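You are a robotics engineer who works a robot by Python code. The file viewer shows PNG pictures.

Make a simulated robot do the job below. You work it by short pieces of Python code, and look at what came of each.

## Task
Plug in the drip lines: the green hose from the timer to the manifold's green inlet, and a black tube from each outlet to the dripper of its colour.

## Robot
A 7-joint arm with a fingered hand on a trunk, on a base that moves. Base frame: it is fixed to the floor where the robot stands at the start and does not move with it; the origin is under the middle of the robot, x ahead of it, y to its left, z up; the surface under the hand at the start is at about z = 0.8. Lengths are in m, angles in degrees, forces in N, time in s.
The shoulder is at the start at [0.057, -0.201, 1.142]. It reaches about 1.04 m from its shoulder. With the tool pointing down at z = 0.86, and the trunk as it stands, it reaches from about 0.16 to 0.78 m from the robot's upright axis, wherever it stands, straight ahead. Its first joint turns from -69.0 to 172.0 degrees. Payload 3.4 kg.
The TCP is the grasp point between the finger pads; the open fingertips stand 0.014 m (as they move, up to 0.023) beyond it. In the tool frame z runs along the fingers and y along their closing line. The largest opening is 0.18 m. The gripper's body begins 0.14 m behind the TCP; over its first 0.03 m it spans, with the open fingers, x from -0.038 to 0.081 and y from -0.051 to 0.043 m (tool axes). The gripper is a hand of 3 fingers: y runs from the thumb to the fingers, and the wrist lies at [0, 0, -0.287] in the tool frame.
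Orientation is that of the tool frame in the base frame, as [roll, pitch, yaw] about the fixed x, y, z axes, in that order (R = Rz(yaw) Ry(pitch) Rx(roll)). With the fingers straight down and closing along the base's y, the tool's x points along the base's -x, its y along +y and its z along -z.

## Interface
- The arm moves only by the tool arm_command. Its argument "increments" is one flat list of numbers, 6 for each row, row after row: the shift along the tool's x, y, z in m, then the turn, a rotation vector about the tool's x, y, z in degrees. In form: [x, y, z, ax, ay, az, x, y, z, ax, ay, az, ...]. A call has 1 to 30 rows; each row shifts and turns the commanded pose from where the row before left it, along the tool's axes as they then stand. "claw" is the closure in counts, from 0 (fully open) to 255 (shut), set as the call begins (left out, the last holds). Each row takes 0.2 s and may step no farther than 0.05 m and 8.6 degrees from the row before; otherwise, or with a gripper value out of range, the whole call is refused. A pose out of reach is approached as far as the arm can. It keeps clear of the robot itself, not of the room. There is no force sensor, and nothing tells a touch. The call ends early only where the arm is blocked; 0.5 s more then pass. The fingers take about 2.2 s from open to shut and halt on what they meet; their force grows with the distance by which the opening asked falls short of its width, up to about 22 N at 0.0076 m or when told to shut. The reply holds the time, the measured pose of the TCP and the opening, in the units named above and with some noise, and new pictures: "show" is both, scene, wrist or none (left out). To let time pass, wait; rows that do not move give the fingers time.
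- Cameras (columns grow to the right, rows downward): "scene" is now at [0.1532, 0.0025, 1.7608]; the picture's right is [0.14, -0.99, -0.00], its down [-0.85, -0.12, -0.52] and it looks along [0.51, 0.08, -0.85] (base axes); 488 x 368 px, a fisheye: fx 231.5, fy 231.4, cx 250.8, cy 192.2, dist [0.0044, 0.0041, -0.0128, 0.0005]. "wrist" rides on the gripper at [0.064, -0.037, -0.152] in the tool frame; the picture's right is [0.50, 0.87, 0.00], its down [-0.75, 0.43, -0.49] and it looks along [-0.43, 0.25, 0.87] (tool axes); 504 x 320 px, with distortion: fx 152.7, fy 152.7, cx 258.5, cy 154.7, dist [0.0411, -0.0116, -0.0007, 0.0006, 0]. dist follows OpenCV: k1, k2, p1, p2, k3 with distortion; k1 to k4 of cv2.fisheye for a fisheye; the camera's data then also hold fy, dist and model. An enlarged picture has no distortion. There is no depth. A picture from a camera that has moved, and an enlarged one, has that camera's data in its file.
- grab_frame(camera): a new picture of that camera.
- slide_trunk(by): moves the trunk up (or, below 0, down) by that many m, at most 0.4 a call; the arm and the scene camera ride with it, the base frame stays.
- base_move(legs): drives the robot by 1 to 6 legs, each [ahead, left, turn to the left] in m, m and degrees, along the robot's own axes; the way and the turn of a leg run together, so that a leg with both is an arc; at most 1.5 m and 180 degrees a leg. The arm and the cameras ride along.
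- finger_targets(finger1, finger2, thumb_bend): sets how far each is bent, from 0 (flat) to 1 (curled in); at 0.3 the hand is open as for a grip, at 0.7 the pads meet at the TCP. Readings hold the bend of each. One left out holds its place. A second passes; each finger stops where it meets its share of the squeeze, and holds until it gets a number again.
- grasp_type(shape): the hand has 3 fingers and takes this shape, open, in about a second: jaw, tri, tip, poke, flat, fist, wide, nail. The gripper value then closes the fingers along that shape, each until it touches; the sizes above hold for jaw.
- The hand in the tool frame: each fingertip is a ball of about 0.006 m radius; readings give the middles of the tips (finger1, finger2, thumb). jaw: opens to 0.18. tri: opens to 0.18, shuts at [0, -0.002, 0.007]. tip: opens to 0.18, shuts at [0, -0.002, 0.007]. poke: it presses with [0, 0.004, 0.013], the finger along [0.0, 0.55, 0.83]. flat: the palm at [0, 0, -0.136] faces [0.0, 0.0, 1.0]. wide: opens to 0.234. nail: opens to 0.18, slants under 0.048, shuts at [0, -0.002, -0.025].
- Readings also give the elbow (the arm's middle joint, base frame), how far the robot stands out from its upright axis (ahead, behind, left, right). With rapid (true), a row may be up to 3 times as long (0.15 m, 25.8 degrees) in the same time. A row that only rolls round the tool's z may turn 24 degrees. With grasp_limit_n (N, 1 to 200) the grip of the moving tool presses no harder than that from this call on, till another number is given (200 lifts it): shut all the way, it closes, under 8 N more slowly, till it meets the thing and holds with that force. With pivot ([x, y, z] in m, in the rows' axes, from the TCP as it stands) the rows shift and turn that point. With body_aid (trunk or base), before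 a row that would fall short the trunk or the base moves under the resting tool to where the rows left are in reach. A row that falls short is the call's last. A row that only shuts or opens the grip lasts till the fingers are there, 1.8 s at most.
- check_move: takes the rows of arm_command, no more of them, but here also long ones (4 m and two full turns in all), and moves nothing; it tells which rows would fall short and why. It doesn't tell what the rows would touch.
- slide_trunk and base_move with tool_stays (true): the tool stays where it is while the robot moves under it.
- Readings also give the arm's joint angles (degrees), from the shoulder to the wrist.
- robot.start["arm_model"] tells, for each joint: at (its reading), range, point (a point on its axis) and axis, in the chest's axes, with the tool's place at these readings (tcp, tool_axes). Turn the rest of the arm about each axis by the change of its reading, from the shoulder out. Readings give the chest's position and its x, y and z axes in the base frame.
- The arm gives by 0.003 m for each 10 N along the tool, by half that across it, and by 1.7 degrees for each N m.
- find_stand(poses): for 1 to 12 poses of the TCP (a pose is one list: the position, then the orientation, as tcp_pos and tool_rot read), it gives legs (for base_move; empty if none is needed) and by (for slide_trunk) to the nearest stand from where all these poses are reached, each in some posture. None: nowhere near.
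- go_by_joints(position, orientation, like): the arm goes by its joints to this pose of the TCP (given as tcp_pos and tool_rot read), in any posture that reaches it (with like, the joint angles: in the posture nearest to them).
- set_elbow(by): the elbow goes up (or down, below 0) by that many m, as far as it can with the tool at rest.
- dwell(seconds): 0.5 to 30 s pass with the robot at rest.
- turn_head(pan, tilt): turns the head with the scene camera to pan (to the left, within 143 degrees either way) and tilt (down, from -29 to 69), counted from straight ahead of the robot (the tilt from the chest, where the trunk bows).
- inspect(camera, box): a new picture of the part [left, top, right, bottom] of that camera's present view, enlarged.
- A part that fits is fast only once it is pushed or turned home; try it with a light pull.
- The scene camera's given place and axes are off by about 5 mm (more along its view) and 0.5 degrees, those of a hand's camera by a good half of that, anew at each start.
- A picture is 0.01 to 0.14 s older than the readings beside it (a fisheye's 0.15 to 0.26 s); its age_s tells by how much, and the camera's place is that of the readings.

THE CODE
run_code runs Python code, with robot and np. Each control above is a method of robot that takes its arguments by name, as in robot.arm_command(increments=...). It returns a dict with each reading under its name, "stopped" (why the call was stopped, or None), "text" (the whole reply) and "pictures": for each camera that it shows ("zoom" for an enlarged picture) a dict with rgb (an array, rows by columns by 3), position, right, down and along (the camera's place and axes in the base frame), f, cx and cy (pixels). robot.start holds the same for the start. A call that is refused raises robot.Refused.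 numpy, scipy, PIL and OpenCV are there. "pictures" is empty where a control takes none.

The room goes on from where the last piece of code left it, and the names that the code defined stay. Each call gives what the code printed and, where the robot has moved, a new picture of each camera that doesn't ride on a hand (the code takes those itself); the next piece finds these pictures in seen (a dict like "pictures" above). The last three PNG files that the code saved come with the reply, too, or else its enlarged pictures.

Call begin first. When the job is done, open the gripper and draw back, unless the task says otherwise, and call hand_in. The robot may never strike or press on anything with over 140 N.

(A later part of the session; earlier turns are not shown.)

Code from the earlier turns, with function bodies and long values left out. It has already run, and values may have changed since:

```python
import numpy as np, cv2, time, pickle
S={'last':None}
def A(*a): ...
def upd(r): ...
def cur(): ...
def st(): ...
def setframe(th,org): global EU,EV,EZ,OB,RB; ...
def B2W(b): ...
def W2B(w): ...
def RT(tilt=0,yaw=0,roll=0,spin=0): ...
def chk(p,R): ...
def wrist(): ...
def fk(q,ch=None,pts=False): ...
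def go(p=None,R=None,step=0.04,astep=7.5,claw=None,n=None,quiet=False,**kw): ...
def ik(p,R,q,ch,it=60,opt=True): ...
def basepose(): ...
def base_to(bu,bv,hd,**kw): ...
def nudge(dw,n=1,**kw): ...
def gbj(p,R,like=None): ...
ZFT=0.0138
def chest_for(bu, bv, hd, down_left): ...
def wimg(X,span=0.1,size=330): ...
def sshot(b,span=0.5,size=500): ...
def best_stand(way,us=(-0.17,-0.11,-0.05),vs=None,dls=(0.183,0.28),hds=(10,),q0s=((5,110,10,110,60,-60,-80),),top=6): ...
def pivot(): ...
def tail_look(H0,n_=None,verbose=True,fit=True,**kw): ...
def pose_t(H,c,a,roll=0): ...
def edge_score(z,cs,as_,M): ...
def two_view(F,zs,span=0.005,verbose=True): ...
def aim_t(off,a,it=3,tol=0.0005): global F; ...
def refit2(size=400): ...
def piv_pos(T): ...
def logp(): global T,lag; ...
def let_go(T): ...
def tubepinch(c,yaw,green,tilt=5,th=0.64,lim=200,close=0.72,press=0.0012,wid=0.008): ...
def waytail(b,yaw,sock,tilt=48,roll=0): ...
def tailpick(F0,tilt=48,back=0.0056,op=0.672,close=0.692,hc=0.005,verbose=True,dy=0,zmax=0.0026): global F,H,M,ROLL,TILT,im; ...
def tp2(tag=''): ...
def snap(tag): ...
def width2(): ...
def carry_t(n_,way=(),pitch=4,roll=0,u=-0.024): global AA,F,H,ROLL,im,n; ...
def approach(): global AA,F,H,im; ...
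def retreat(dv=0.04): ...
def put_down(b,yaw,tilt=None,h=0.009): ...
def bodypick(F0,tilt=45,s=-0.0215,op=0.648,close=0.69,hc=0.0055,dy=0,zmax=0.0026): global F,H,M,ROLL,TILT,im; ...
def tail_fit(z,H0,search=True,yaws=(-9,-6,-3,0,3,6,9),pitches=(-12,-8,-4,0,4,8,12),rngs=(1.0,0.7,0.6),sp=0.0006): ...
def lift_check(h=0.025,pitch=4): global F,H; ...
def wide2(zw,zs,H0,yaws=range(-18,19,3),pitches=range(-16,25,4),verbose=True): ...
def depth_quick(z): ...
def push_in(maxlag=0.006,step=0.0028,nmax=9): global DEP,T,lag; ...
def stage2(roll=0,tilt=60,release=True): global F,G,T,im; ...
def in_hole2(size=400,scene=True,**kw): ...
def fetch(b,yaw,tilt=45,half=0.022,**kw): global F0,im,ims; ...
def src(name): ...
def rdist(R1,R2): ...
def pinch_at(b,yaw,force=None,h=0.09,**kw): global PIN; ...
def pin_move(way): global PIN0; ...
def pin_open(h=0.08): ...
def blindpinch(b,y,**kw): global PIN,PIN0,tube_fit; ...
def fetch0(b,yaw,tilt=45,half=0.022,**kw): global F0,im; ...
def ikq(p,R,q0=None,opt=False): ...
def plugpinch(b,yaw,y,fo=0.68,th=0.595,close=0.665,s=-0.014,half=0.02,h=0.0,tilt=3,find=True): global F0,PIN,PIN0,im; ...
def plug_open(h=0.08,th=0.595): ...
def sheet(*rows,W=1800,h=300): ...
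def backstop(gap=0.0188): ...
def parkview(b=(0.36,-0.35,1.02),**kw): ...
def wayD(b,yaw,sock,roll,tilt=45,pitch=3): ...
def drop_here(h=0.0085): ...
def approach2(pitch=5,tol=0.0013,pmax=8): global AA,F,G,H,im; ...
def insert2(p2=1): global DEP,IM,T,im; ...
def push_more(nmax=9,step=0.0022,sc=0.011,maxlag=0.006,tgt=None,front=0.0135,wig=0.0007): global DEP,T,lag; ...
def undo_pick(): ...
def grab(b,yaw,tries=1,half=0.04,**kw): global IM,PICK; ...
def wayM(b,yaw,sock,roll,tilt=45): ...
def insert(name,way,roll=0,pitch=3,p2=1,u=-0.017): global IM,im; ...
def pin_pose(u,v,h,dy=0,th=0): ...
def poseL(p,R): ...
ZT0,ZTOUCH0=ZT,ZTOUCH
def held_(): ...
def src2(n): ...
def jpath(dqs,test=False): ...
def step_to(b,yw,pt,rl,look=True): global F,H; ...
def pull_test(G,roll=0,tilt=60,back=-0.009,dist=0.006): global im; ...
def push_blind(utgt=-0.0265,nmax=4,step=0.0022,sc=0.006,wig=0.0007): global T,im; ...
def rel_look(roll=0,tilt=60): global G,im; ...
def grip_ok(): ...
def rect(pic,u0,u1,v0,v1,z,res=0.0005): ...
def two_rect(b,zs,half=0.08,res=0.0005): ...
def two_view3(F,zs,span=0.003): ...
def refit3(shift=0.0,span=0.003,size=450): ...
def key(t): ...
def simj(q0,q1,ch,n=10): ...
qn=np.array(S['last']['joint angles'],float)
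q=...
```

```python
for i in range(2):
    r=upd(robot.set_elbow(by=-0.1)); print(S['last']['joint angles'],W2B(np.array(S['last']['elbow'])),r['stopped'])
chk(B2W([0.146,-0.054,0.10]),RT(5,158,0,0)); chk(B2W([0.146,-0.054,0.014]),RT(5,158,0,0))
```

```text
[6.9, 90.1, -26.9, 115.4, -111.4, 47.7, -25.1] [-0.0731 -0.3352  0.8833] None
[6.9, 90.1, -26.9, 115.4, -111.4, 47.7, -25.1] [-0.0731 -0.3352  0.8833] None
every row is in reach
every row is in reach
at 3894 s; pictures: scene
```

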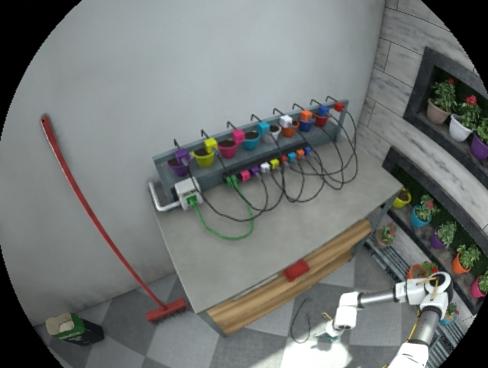

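```python
ZT=0.0006; ZTOUCH=ZFT
r=go(B2W([0.146,-0.054,0.10]),RT(5,158,0,0),step=0.035); st()
w=wrist(); img=rect(w,0.0,0.36,-0.32,0.04,0.003,res=0.0006)
sheet([np.asarray(img),w['rgb']],h=600,W=1900)
```

```text
t 3896.7 p [0.1523, -0.0294, 0.1008] rot [-179.7, 4.8, -13.0] w 0.0198 q [33.2, 44.5, -34.8, 71.7, -129.6, 57.4, -48.5] base [-0.3891, 0.1518, 18.7] trunk [-0.017, 0.526]
at 3897 s; pictures: scene, o.png
```

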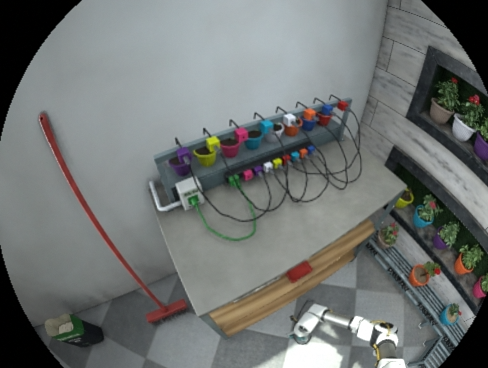

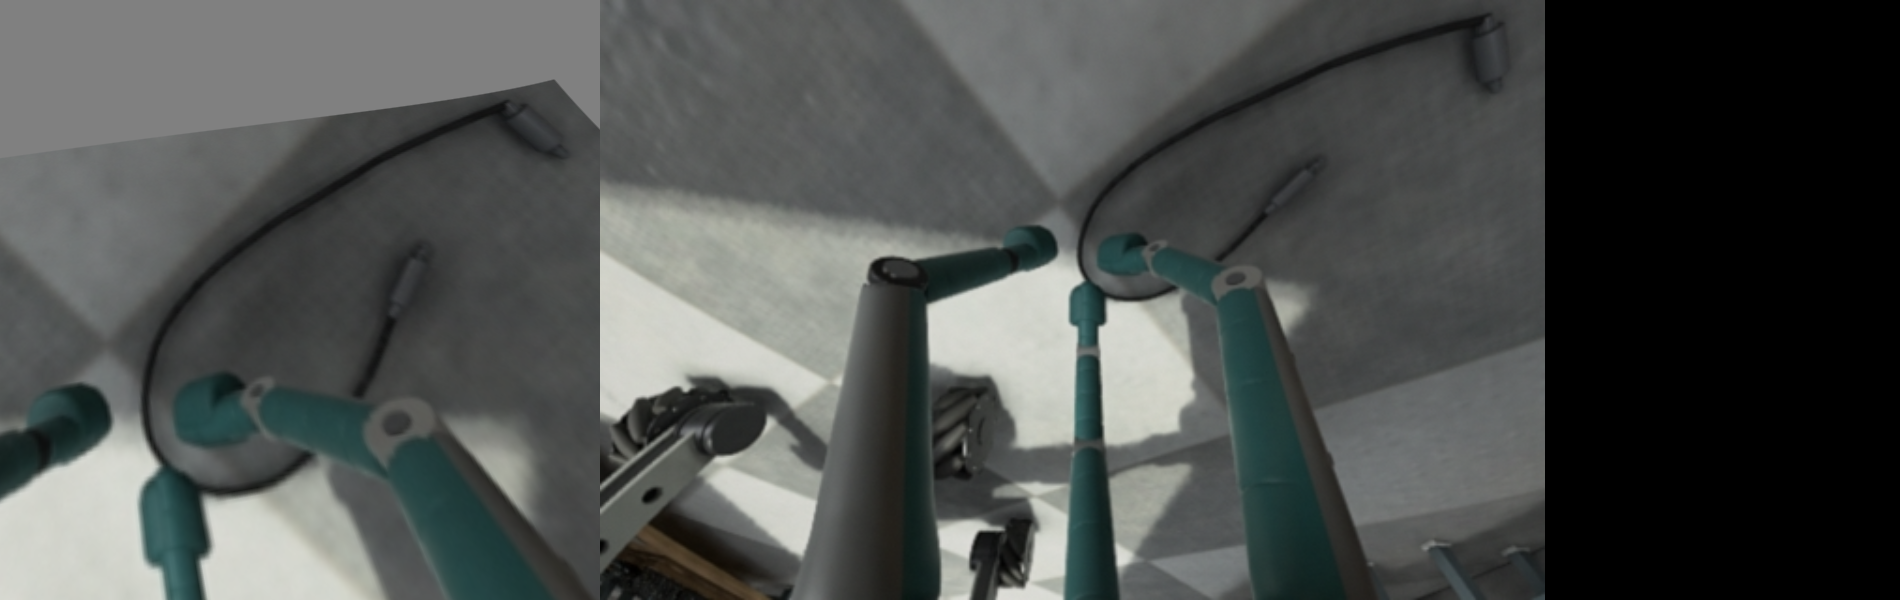

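```python
PIN=tubepinch(B2W([0.146,-0.052,0.003]),160,False)
st(); a=wimg(cur()[0],0.07,400)
if PIN is not None:
    nudge(0.012*EZ,2); tp2(); b=wimg(cur()[0],0.07,400); nudge(0.03*EZ,2); tp2(); c=wimg(cur()[0],0.07,400); sheet([a,b,c],h=400)
else: sheet([a],h=400)
```

```text
tube [ 0.1463 -0.0508  0.0031] 164 sc 0.58
z 1.4 1.5 [[0.0056, 0.003, 0.0068], [-0.0063, 0.0036, 0.0063], [0.0006, -0.0187, 0.0066]]
[[0.0066, 0.002, 0.0081], [-0.0062, 0.0031, 0.0088], [0.0007, -0.0153, 0.0099]] width 17.8
t 3902.9 p [0.1539, -0.0313, 0.0156] rot [-179.2, 4.7, -6.9] w 0.0031 q [38.8, 36.6, -37.3, 53.1, -127.9, 48.5, -64.3] base [-0.3892, 0.1519, 18.7] trunk [-0.002, 0.54]
 [ 6.   5.7  8.4 -6.   5.1  7.2 -0.7 -9.8  9. ] [0.69, 0.69, 0.7]
 [ 6.8  4.3  8.4 -6.   5.1  7.2 -0.7 -9.8  9. ] [0.69, 0.69, 0.7]
at 3905 s; pictures: scene, o.png
```

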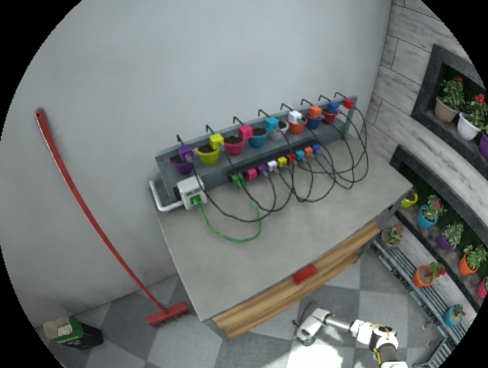

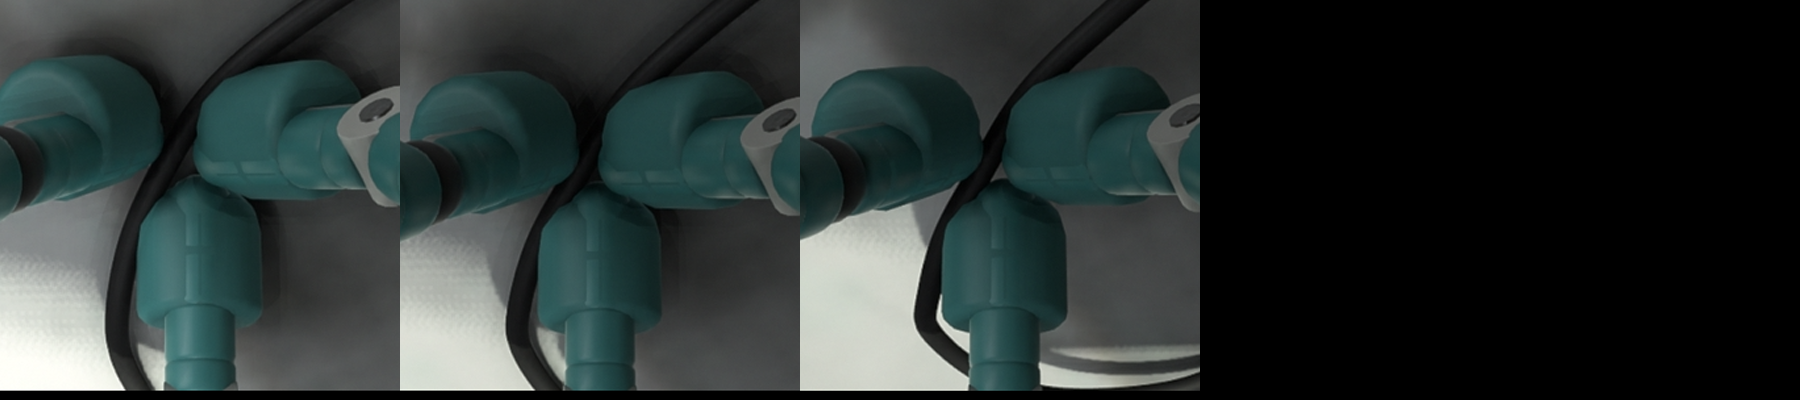

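```python
r=go(cur()[0]+0.27*EZ,cur()[1],step=0.02); st(); tp2(); a=wimg(cur()[0],0.07,400); 
upd(robot.dwell(seconds=10)); tp2(); b=wimg(cur()[0],0.07,400)
w=wrist(); c=sshot([0.146,-0.052,0.18],0.5,400)
sheet([a,b,c,w['rgb']],h=400,W=1900)
```

```text
t 3908.5 p [0.1521, -0.0364, 0.3219] rot [179.9, 4.8, -7.0] w 0.0012 q [31.2, 71.0, -28.6, 110.5, -116.7, 72.7, -34.8] base [-0.3892, 0.1518, 18.7] trunk [-0.002, 0.54]
 [ 5.3  4.3  7.9 -6.   5.1  7.2 -0.7 -9.8  9. ] [0.69, 0.69, 0.7]
 [ 5.3  4.3  7.9 -6.   5.1  7.2 -0.7 -9.8  9. ] [0.69, 0.69, 0.7]
at 3919 s; pictures: scene, o.png
```

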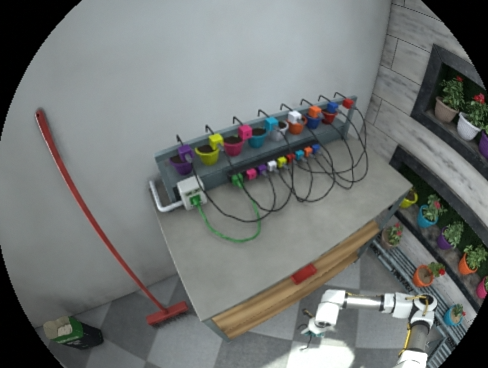

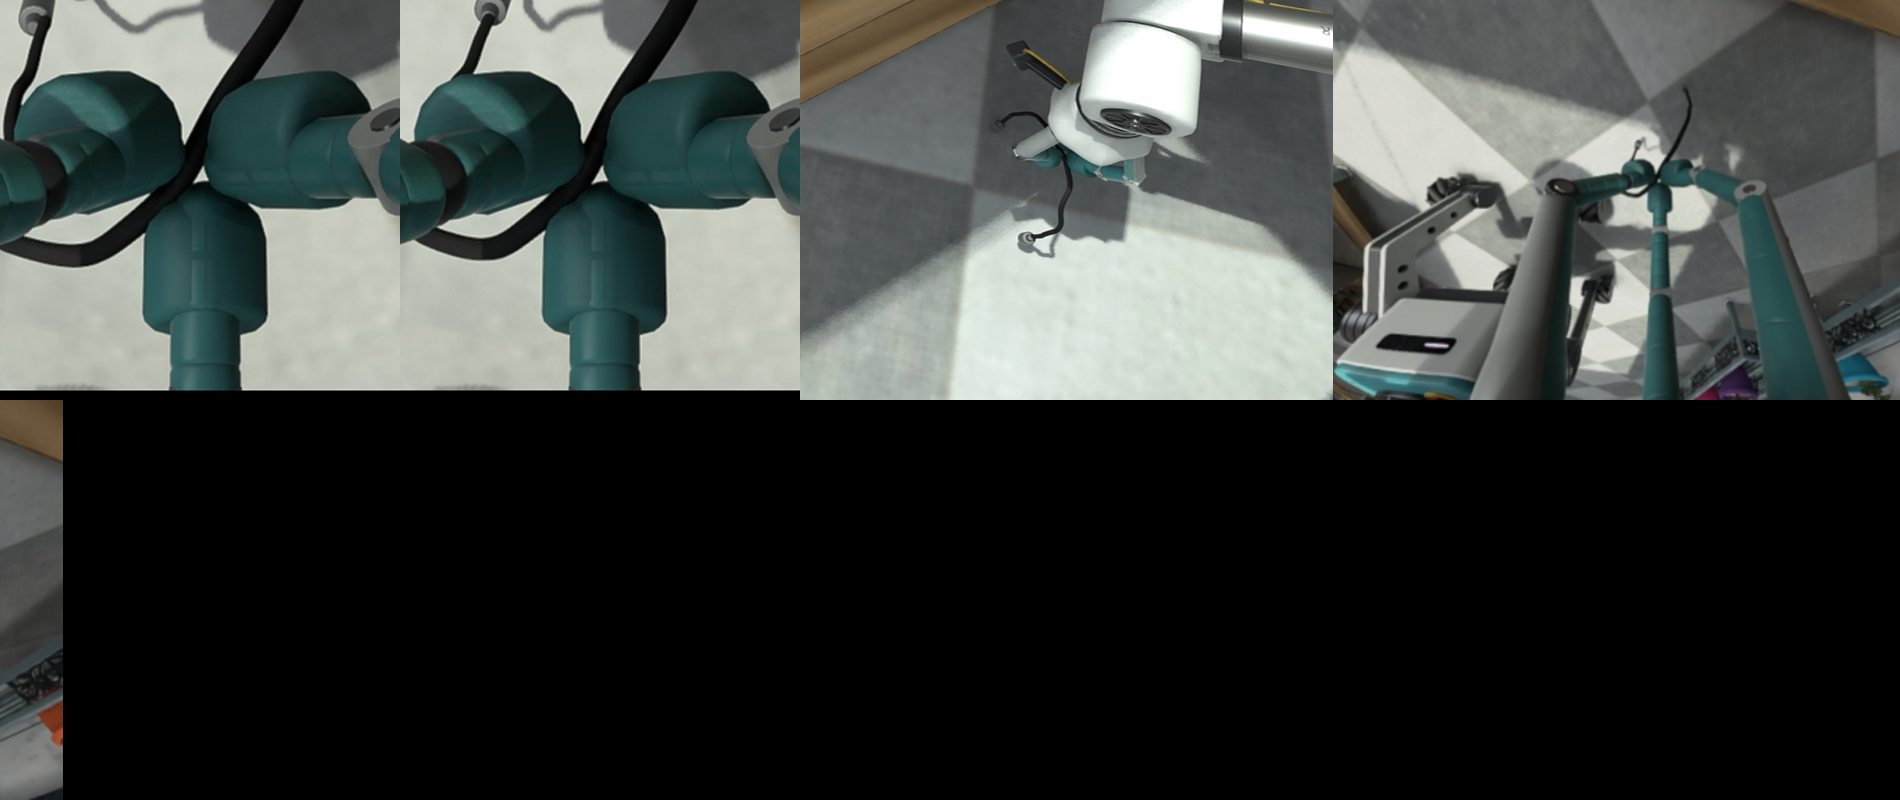

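```python
ZT=ZT0; ZTOUCH=ZTOUCH0
r=go(B2W([0.13,-0.06,0.45]),RT(5,130,0,0),step=0.02,astep=5); st(); tp2()
upd(robot.slide_trunk(by=0.33)); st(); tp2(); print(W2B(cur()[0]),W2B(np.array(S['last']['elbow'])))
chk(B2W([0.13,-0.06,1.16]),RT(5,90,0,0))
a=wimg(cur()[0],0.07,400); sheet([a],h=400,W=800)
```

```text
t 3924.6 p [0.1373, -0.0398, 0.4503] rot [179.9, 4.9, -41.2] w 0.0011 q [24.9, 95.5, -21.3, 124.3, -98.1, 61.9, 4.6] base [-0.3893, 0.1518, 18.7] trunk [-0.002, 0.54]
 [ 5.3  4.3  7.9 -6.   5.1  7.2 -0.7 -9.8  9. ] [0.69, 0.69, 0.7]
t 3929.4 p [0.1371, -0.0381, 0.7804] rot [-179.8, 4.9, -41.1] w 0.0011 q [30.6, 66.3, -35.3, 101.4, -106.9, 89.4, -6.0] base [-0.3891, 0.1518, 18.7] trunk [-0.332, 0.21]
 [ 5.3  4.3  7.9 -6.   5.1  7.2 -0.7 -9.8  9. ] [0.69, 0.69, 0.7]
[ 0.1296 -0.0588  0.7804] [-0.1318 -0.3028  1.0827]
every row is in reach
at 3930 s; pictures: scene, o.png
```

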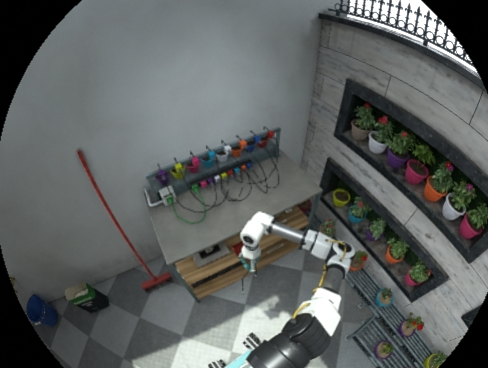

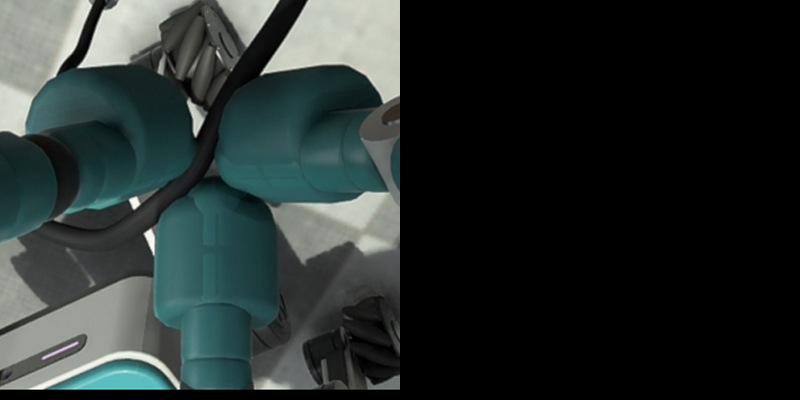

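```python
r=go(B2W([0.13,-0.06,1.16]),RT(5,90,0,0),step=0.025,astep=5); st(); tp2()
a=sshot([0.13,-0.06,1.0],0.5,450)
print(chk(B2W([0.42,-0.02,1.16]),RT(5,90,0,0)))
b=wimg(cur()[0],0.07,450); sheet([a,b],h=450,W=1000)
```

```text
t 3934.4 p [0.1382, -0.0386, 1.1587] rot [179.8, 5.1, -80.9] w 0.0011 q [94.9, 70.5, -63.1, 99.4, -79.5, 115.9, 42.5] base [-0.3891, 0.1518, 18.7] trunk [-0.332, 0.21]
 [  6.8   5.4   7.9  -6.    5.1   7.2  -0.1 -10.    8.3] [0.69, 0.69, 0.7]
every row is in reach
None
at 3935 s; pictures: scene, o.png
```

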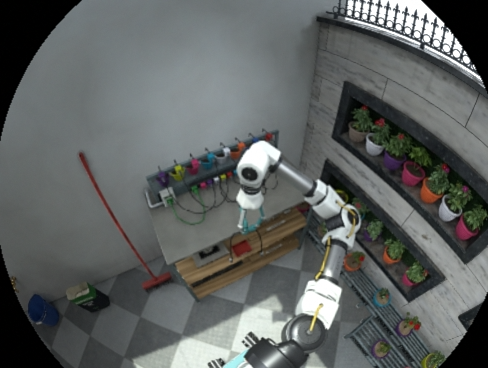

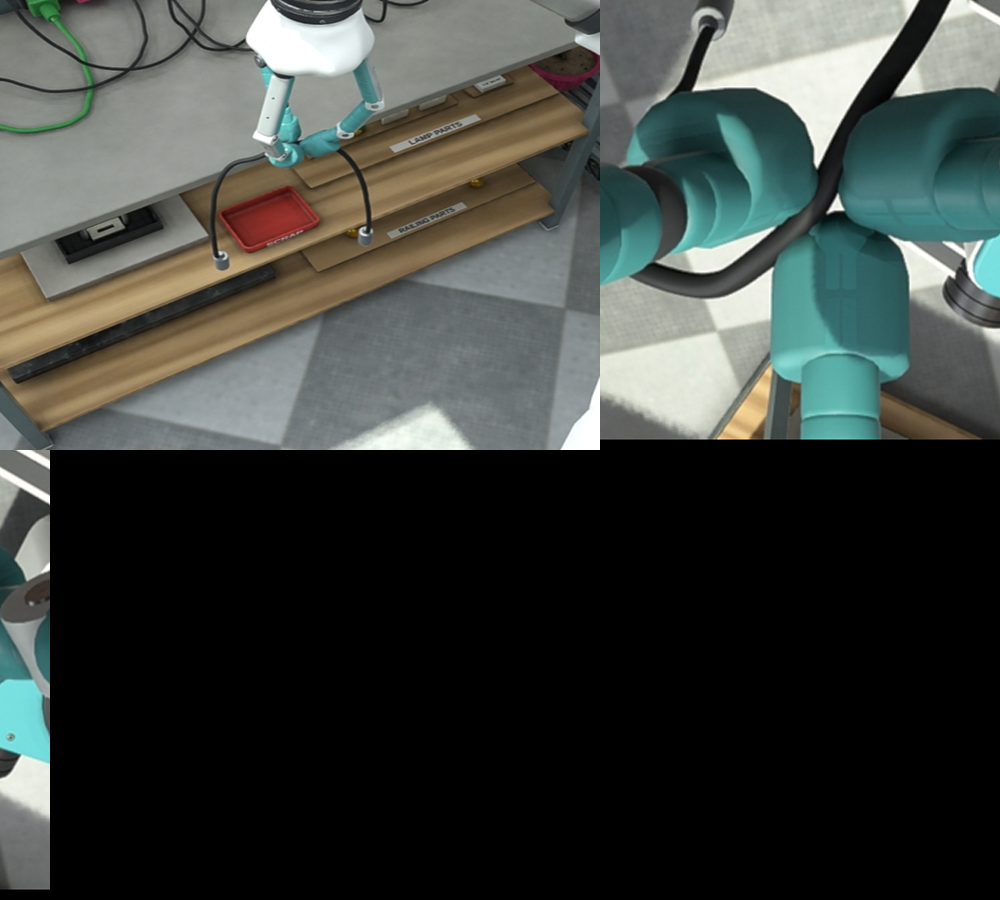

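```python
r=go(B2W([0.42,-0.04,1.14]),RT(5,90,0,0),step=0.02,astep=5); st(); tp2()
a=sshot([0.42,-0.04,0.9],0.5,450)
r=go(B2W([0.42,-0.04,1.105]),RT(5,90,0,0),step=0.015,astep=5); st(); tp2()
b=sshot([0.42,-0.04,0.9],0.5,450); sheet([a,b],h=450,W=1300)
```

```text
t 3942.1 p [0.423, 0.0223, 1.1411] rot [-179.9, 4.9, -81.4] w 0.0011 q [105.1, 26.4, -72.4, 11.7, -105.9, 106.3, -4.3] base [-0.3891, 0.1517, 18.7] trunk [-0.354, 0.189]
 [  6.8   5.4   7.9  -6.    5.1   7.2  -0.1 -10.    8.3] [0.69, 0.69, 0.7]
t 3943.6 p [0.4188, 0.0261, 1.1062] rot [179.7, 5.0, -80.8] w 0.0011 q [101.9, 29.9, -71.8, 20.0, -104.1, 105.7, -0.2] base [-0.3891, 0.1518, 18.7] trunk [-0.346, 0.197]
 [  6.8   5.4   7.9  -6.    5.1   7.2  -0.1 -10.    8.3] [0.69, 0.69, 0.7]
at 3944 s; pictures: scene, o.png
```

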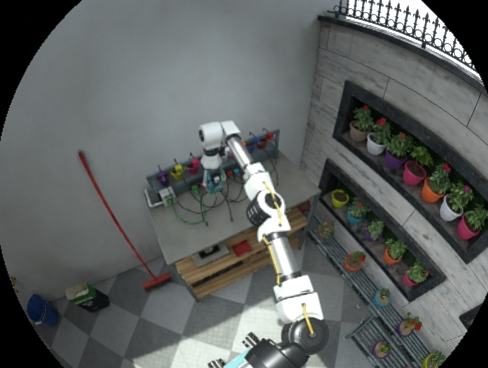

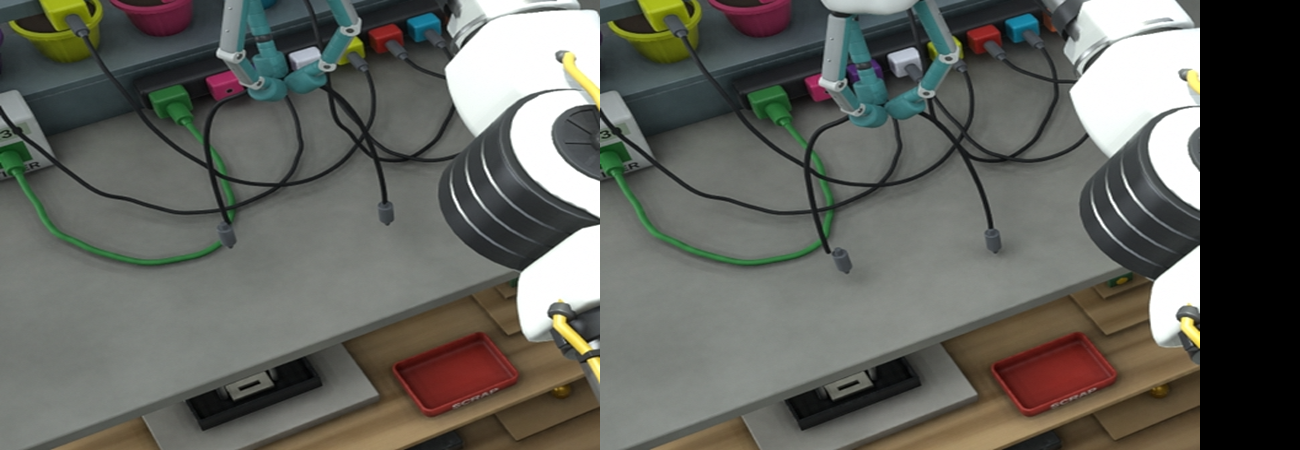

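```python
base_to(-0.19,0.28,10,tool_stays=True); st(); print(basepose(),W2B(cur()[0])); tp2()
ims=[sshot([0.42,-0.04,0.86],0.5,450)]
for z in (1.07,1.03):
    r=go(B2W([0.42,-0.04,z]),RT(5,90,0,0),step=0.01,astep=5); ims.append(sshot([0.42,-0.04,0.86],0.5,450))
st(); sheet(ims,h=450,W=1900)
```

```text
base [-0.1934  0.2804  9.83  ]
t 3953.5 p [0.4186, 0.0268, 1.1058] rot [179.7, 5.0, -80.8] w 0.0011 q [92.2, 64.1, -65.7, 76.7, -91.2, 111.9, 22.9] base [-0.2345, 0.2475, 18.7] trunk [-0.346, 0.197]
[-0.1935  0.2807  9.83  ] [ 0.4177 -0.0381  1.1058]
 [  6.8   5.4   7.9  -6.    5.1   7.2  -0.1 -10.    8.3] [0.69, 0.69, 0.7]
t 3956.9 p [0.422, 0.0242, 1.0306] rot [179.9, 5.5, -80.9] w 0.0011 q [86.0, 66.8, -67.2, 79.5, -90.8, 104.0, 22.5] base [-0.2345, 0.2475, 18.7] trunk [-0.338, 0.205]
at 3957 s; pictures: scene, o.png
```

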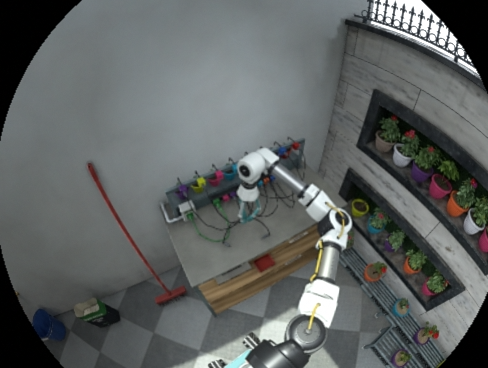

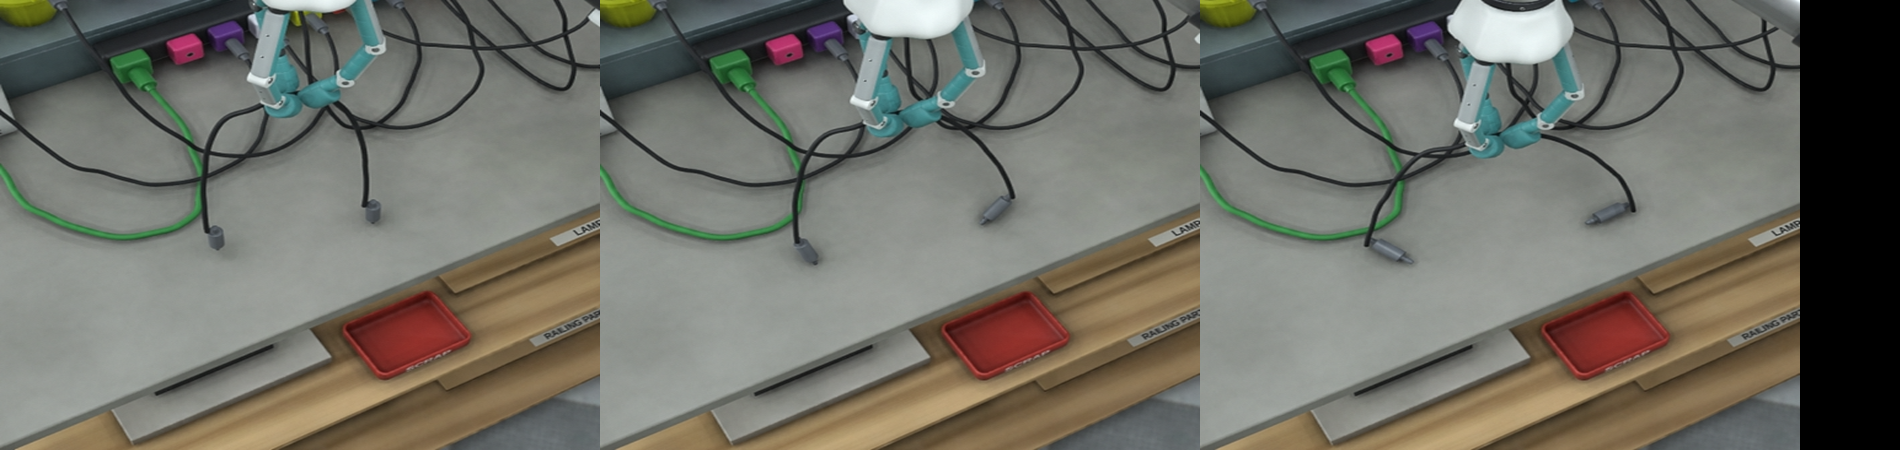

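```python
ims=[]
for v,z in ((-0.07,0.99),(-0.11,0.94),(-0.14,0.89)):
    r=go(B2W([0.42,v,z]),RT(5,90,0,0),step=0.01,astep=5); ims.append(sshot([0.42,-0.12,0.84],0.65,600))
st(); tp2(); sheet(ims,h=600,W=1900)
```

```text
t 3964.1 p [0.436, -0.0725, 0.8887] rot [180.0, 4.9, -81.3] w 0.0015 q [71.7, 73.5, -70.0, 73.1, -91.1, 87.3, 8.6] base [-0.2345, 0.2475, 18.7] trunk [-0.338, 0.205]
 [  6.    6.5   8.7  -6.    5.1   7.2   0.2 -10.5   9.1] [0.69, 0.69, 0.7]
at 3964 s; pictures: scene, o.png
```

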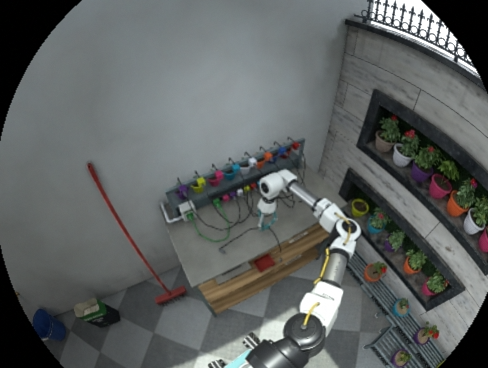

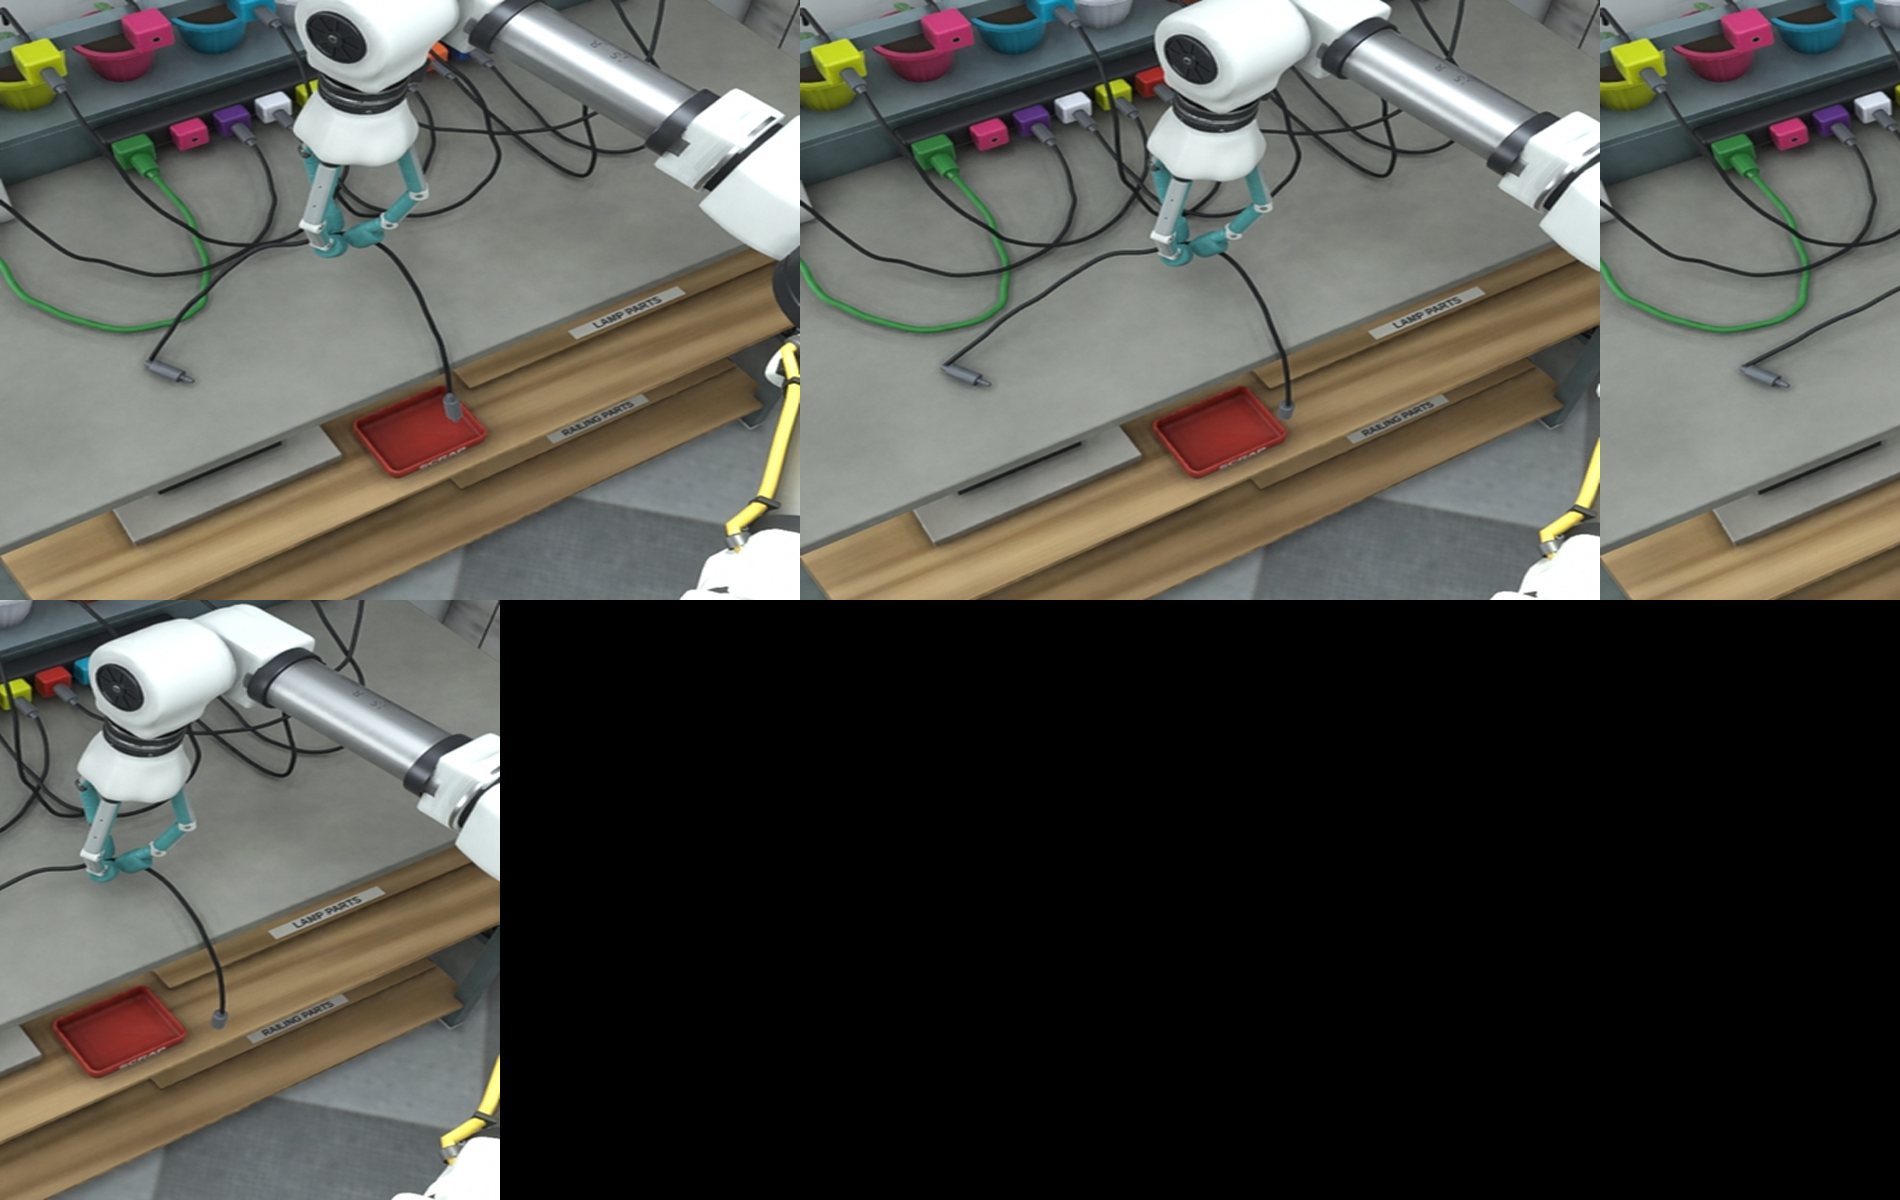

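```python
ims=[]
for u,v,z,y in ((0.45,-0.11,0.97,105),(0.48,-0.09,1.0,125)):
    r=go(B2W([u,v,z]),RT(5,y,0,0),step=0.01,astep=3); ims.append(sshot([0.42,-0.12,0.84],0.65,600))
st(); tp2(); sheet(ims,h=600,W=1900)
```

```text
t 3969.4 p [0.4863, -0.0135, 0.9996] rot [179.9, 4.9, -46.0] w 0.0016 q [87.4, 59.6, -69.1, 59.2, -96.7, 104.7, -26.3] base [-0.2345, 0.2475, 18.7] trunk [-0.332, 0.21]
 [ 6.   6.5  8.7 -6.   5.1  7.2 -0.1 -9.8  7.6] [0.69, 0.69, 0.7]
at 3969 s; pictures: scene, o.png
```

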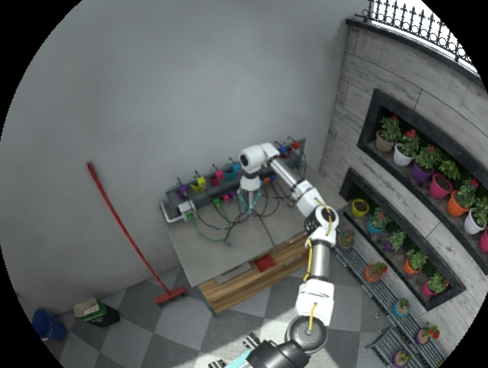

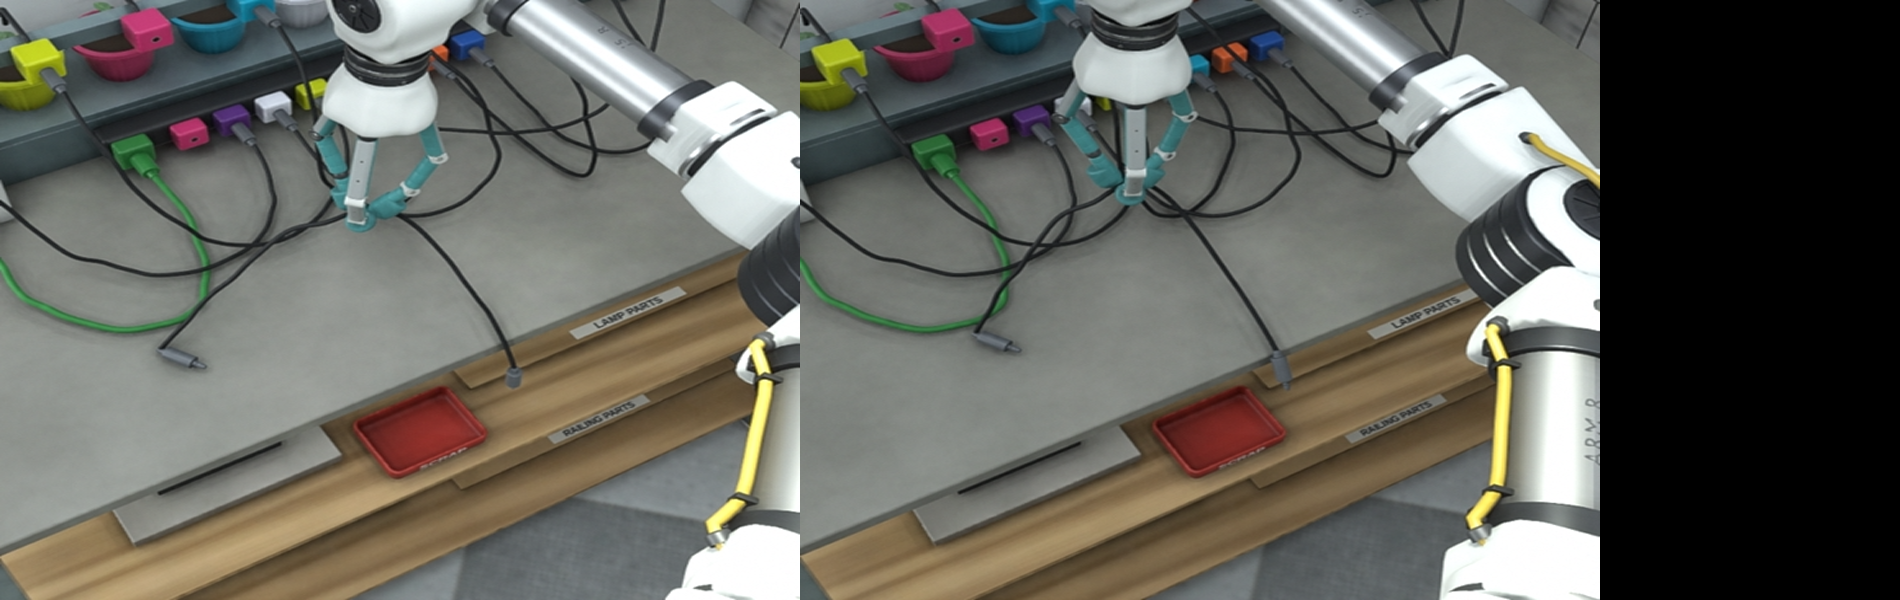

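```python
ims=[]
for u,v,z,y in ((0.40,-0.13,1.04,110),(0.40,-0.13,1.115,100),(0.43,-0.24,1.115,95)):
    r=go(B2W([u,v,z]),RT(5,y,0,0),step=0.01,astep=3); ims.append(sshot([0.42,-0.18,0.88],0.5,450))
st(); tp2(); sheet(ims,h=450,W=1900)
```

```text
t 3977.8 p [0.4629, -0.1704, 1.1151] rot [179.9, 5.2, -76.2] w 0.0013 q [100.3, 67.8, -67.2, 48.7, -103.5, 115.4, -15.2] base [-0.2345, 0.2475, 18.7] trunk [-0.332, 0.21]
 [ 6.9  5.1  8.7 -6.   5.1  7.2 -0.1 -9.8  7.6] [0.69, 0.69, 0.7]
at 3978 s; pictures: scene, o.png
```

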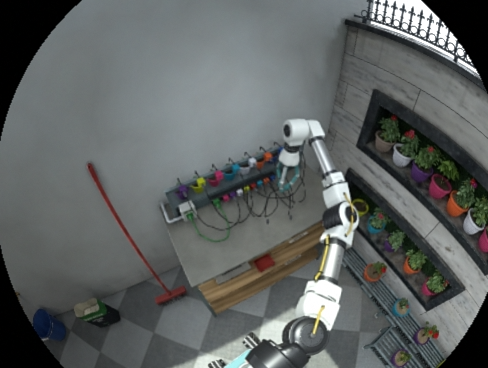

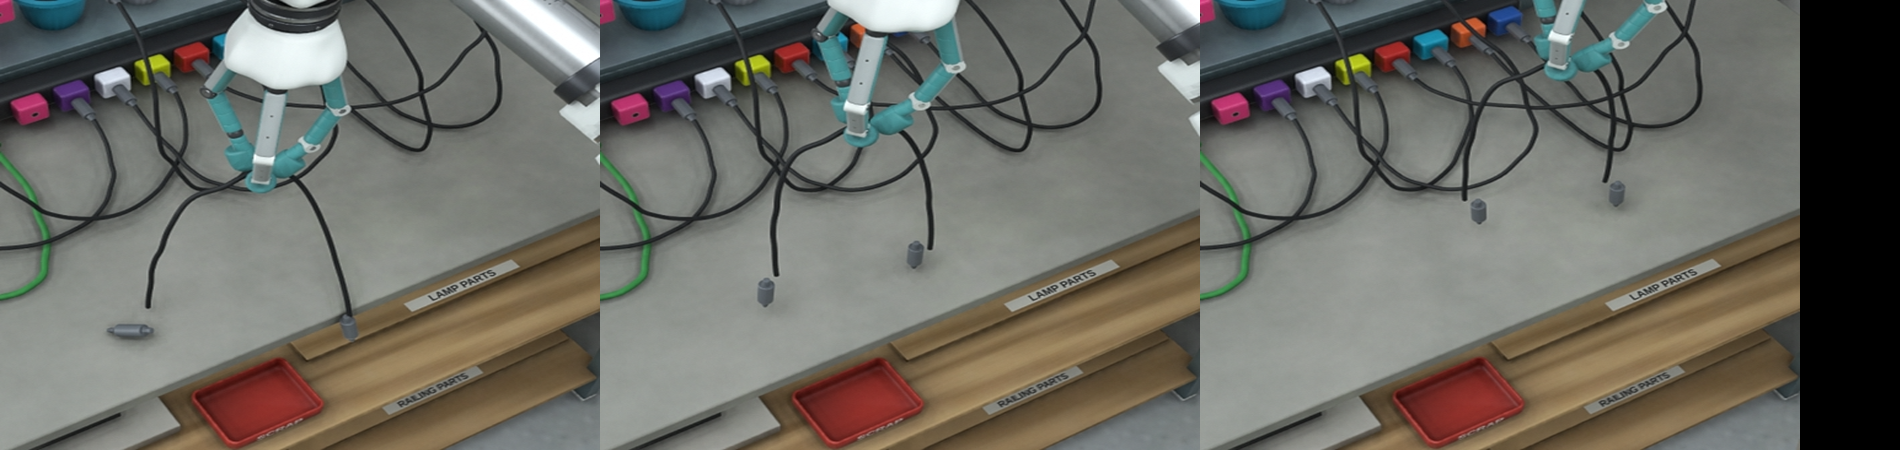

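```python
upd(robot.dwell(seconds=2)); a=sshot([0.42,-0.24,0.86],0.3,500); b=sshot([0.42,-0.24,0.86],0.3,500); sheet([a,b],h=500,W=1900)
```

```text
at 3984 s; pictures: scene, o.png
```

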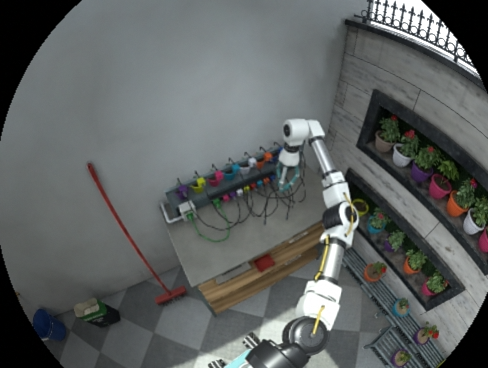

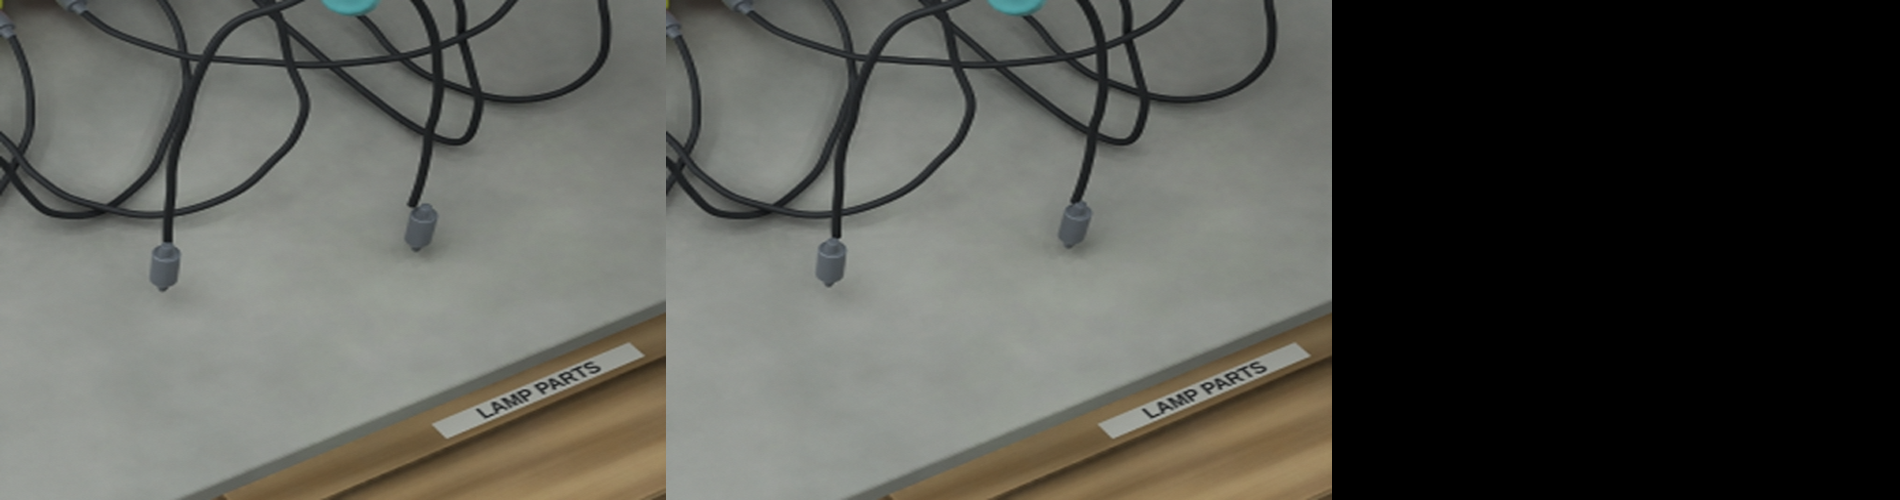

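```python
r=go(B2W([0.425,-0.31,1.11]),RT(5,97,0,0),step=0.006,astep=3); upd(robot.dwell(seconds=2))
ims=[]
for u,v,z,y in ((0.425,-0.295,1.09,97),(0.425,-0.255,1.055,95),(0.43,-0.215,1.02,90),(0.43,-0.17,0.975,85)):
    r=go(B2W([u,v,z]),RT(5,y,0,0),step=0.008,astep=3); 
    if z<1.06: ims.append(sshot([0.42,-0.2,0.86],0.5,450))
st(); tp2(); sheet(ims,h=450,W=1900)
```

```text
t 4001.7 p [0.4486, -0.1029, 0.9757] rot [179.9, 4.7, -86.2] w 0.0013 q [80.2, 73.6, -67.7, 68.3, -92.8, 97.6, 9.2] base [-0.2345, 0.2475, 18.7] trunk [-0.337, 0.205]
 [  6.9   5.1   8.7  -6.    5.1   7.2   0.1 -10.2   8.9] [0.69, 0.69, 0.7]
at 4002 s; pictures: scene, o.png
```

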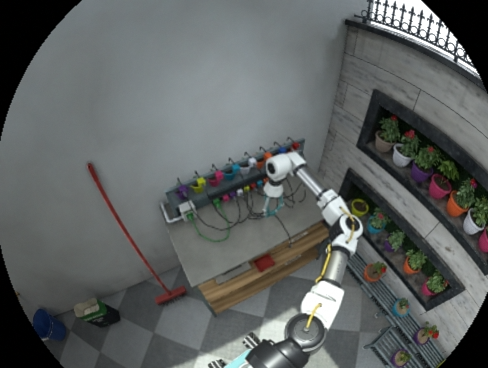

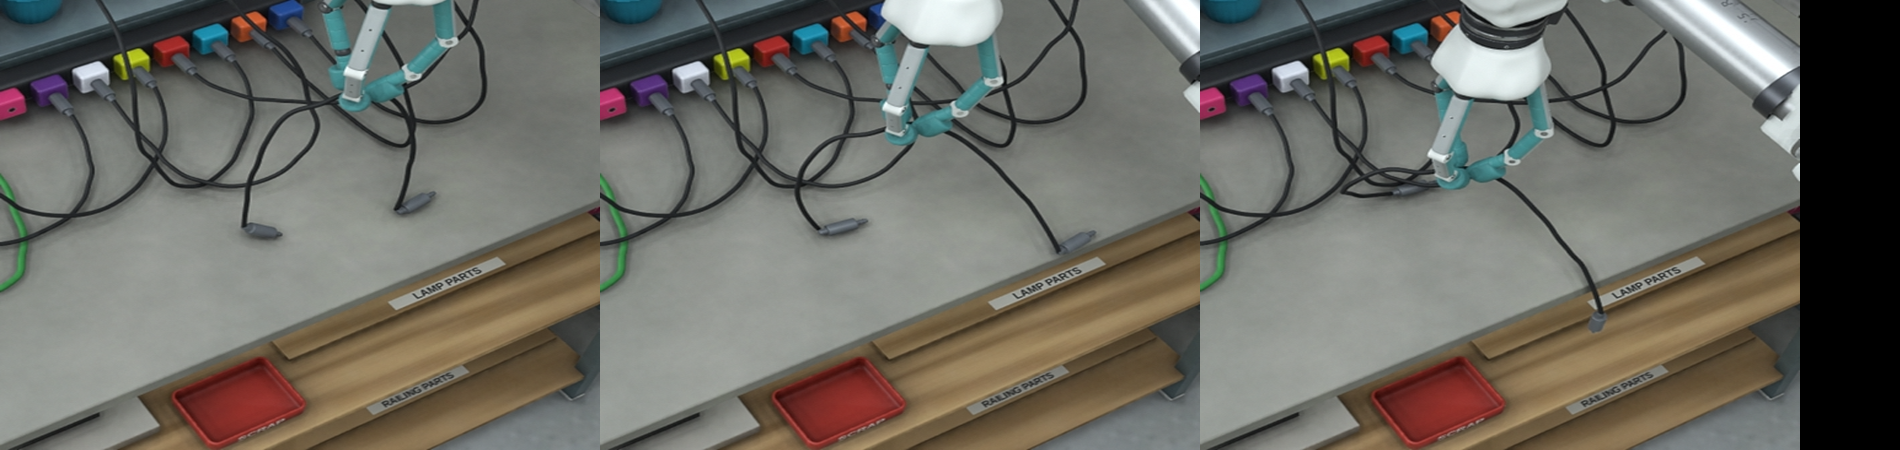

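```python
ims=[]
for u,v,z,y in ((0.41,-0.215,1.02,90),(0.40,-0.24,1.06,95),(0.40,-0.24,1.115,100)):
    r=go(B2W([u,v,z]),RT(5,y,0,0),step=0.008,astep=3); ims.append(sshot([0.42,-0.2,0.86],0.5,450))
st(); tp2(); sheet(ims,h=450,W=1900)
```

```text
t 4010.5 p [0.4338, -0.1765, 1.1157] rot [180.0, 5.1, -71.3] w 0.001 q [95.7, 72.6, -64.6, 56.6, -100.9, 115.8, -17.0] base [-0.2344, 0.2475, 18.7] trunk [-0.337, 0.205]
 [  5.9   5.6   8.   -6.    5.1   7.2   0.3 -10.2   8.2] [0.69, 0.69, 0.7]
at 4011 s; pictures: scene, o.png
```

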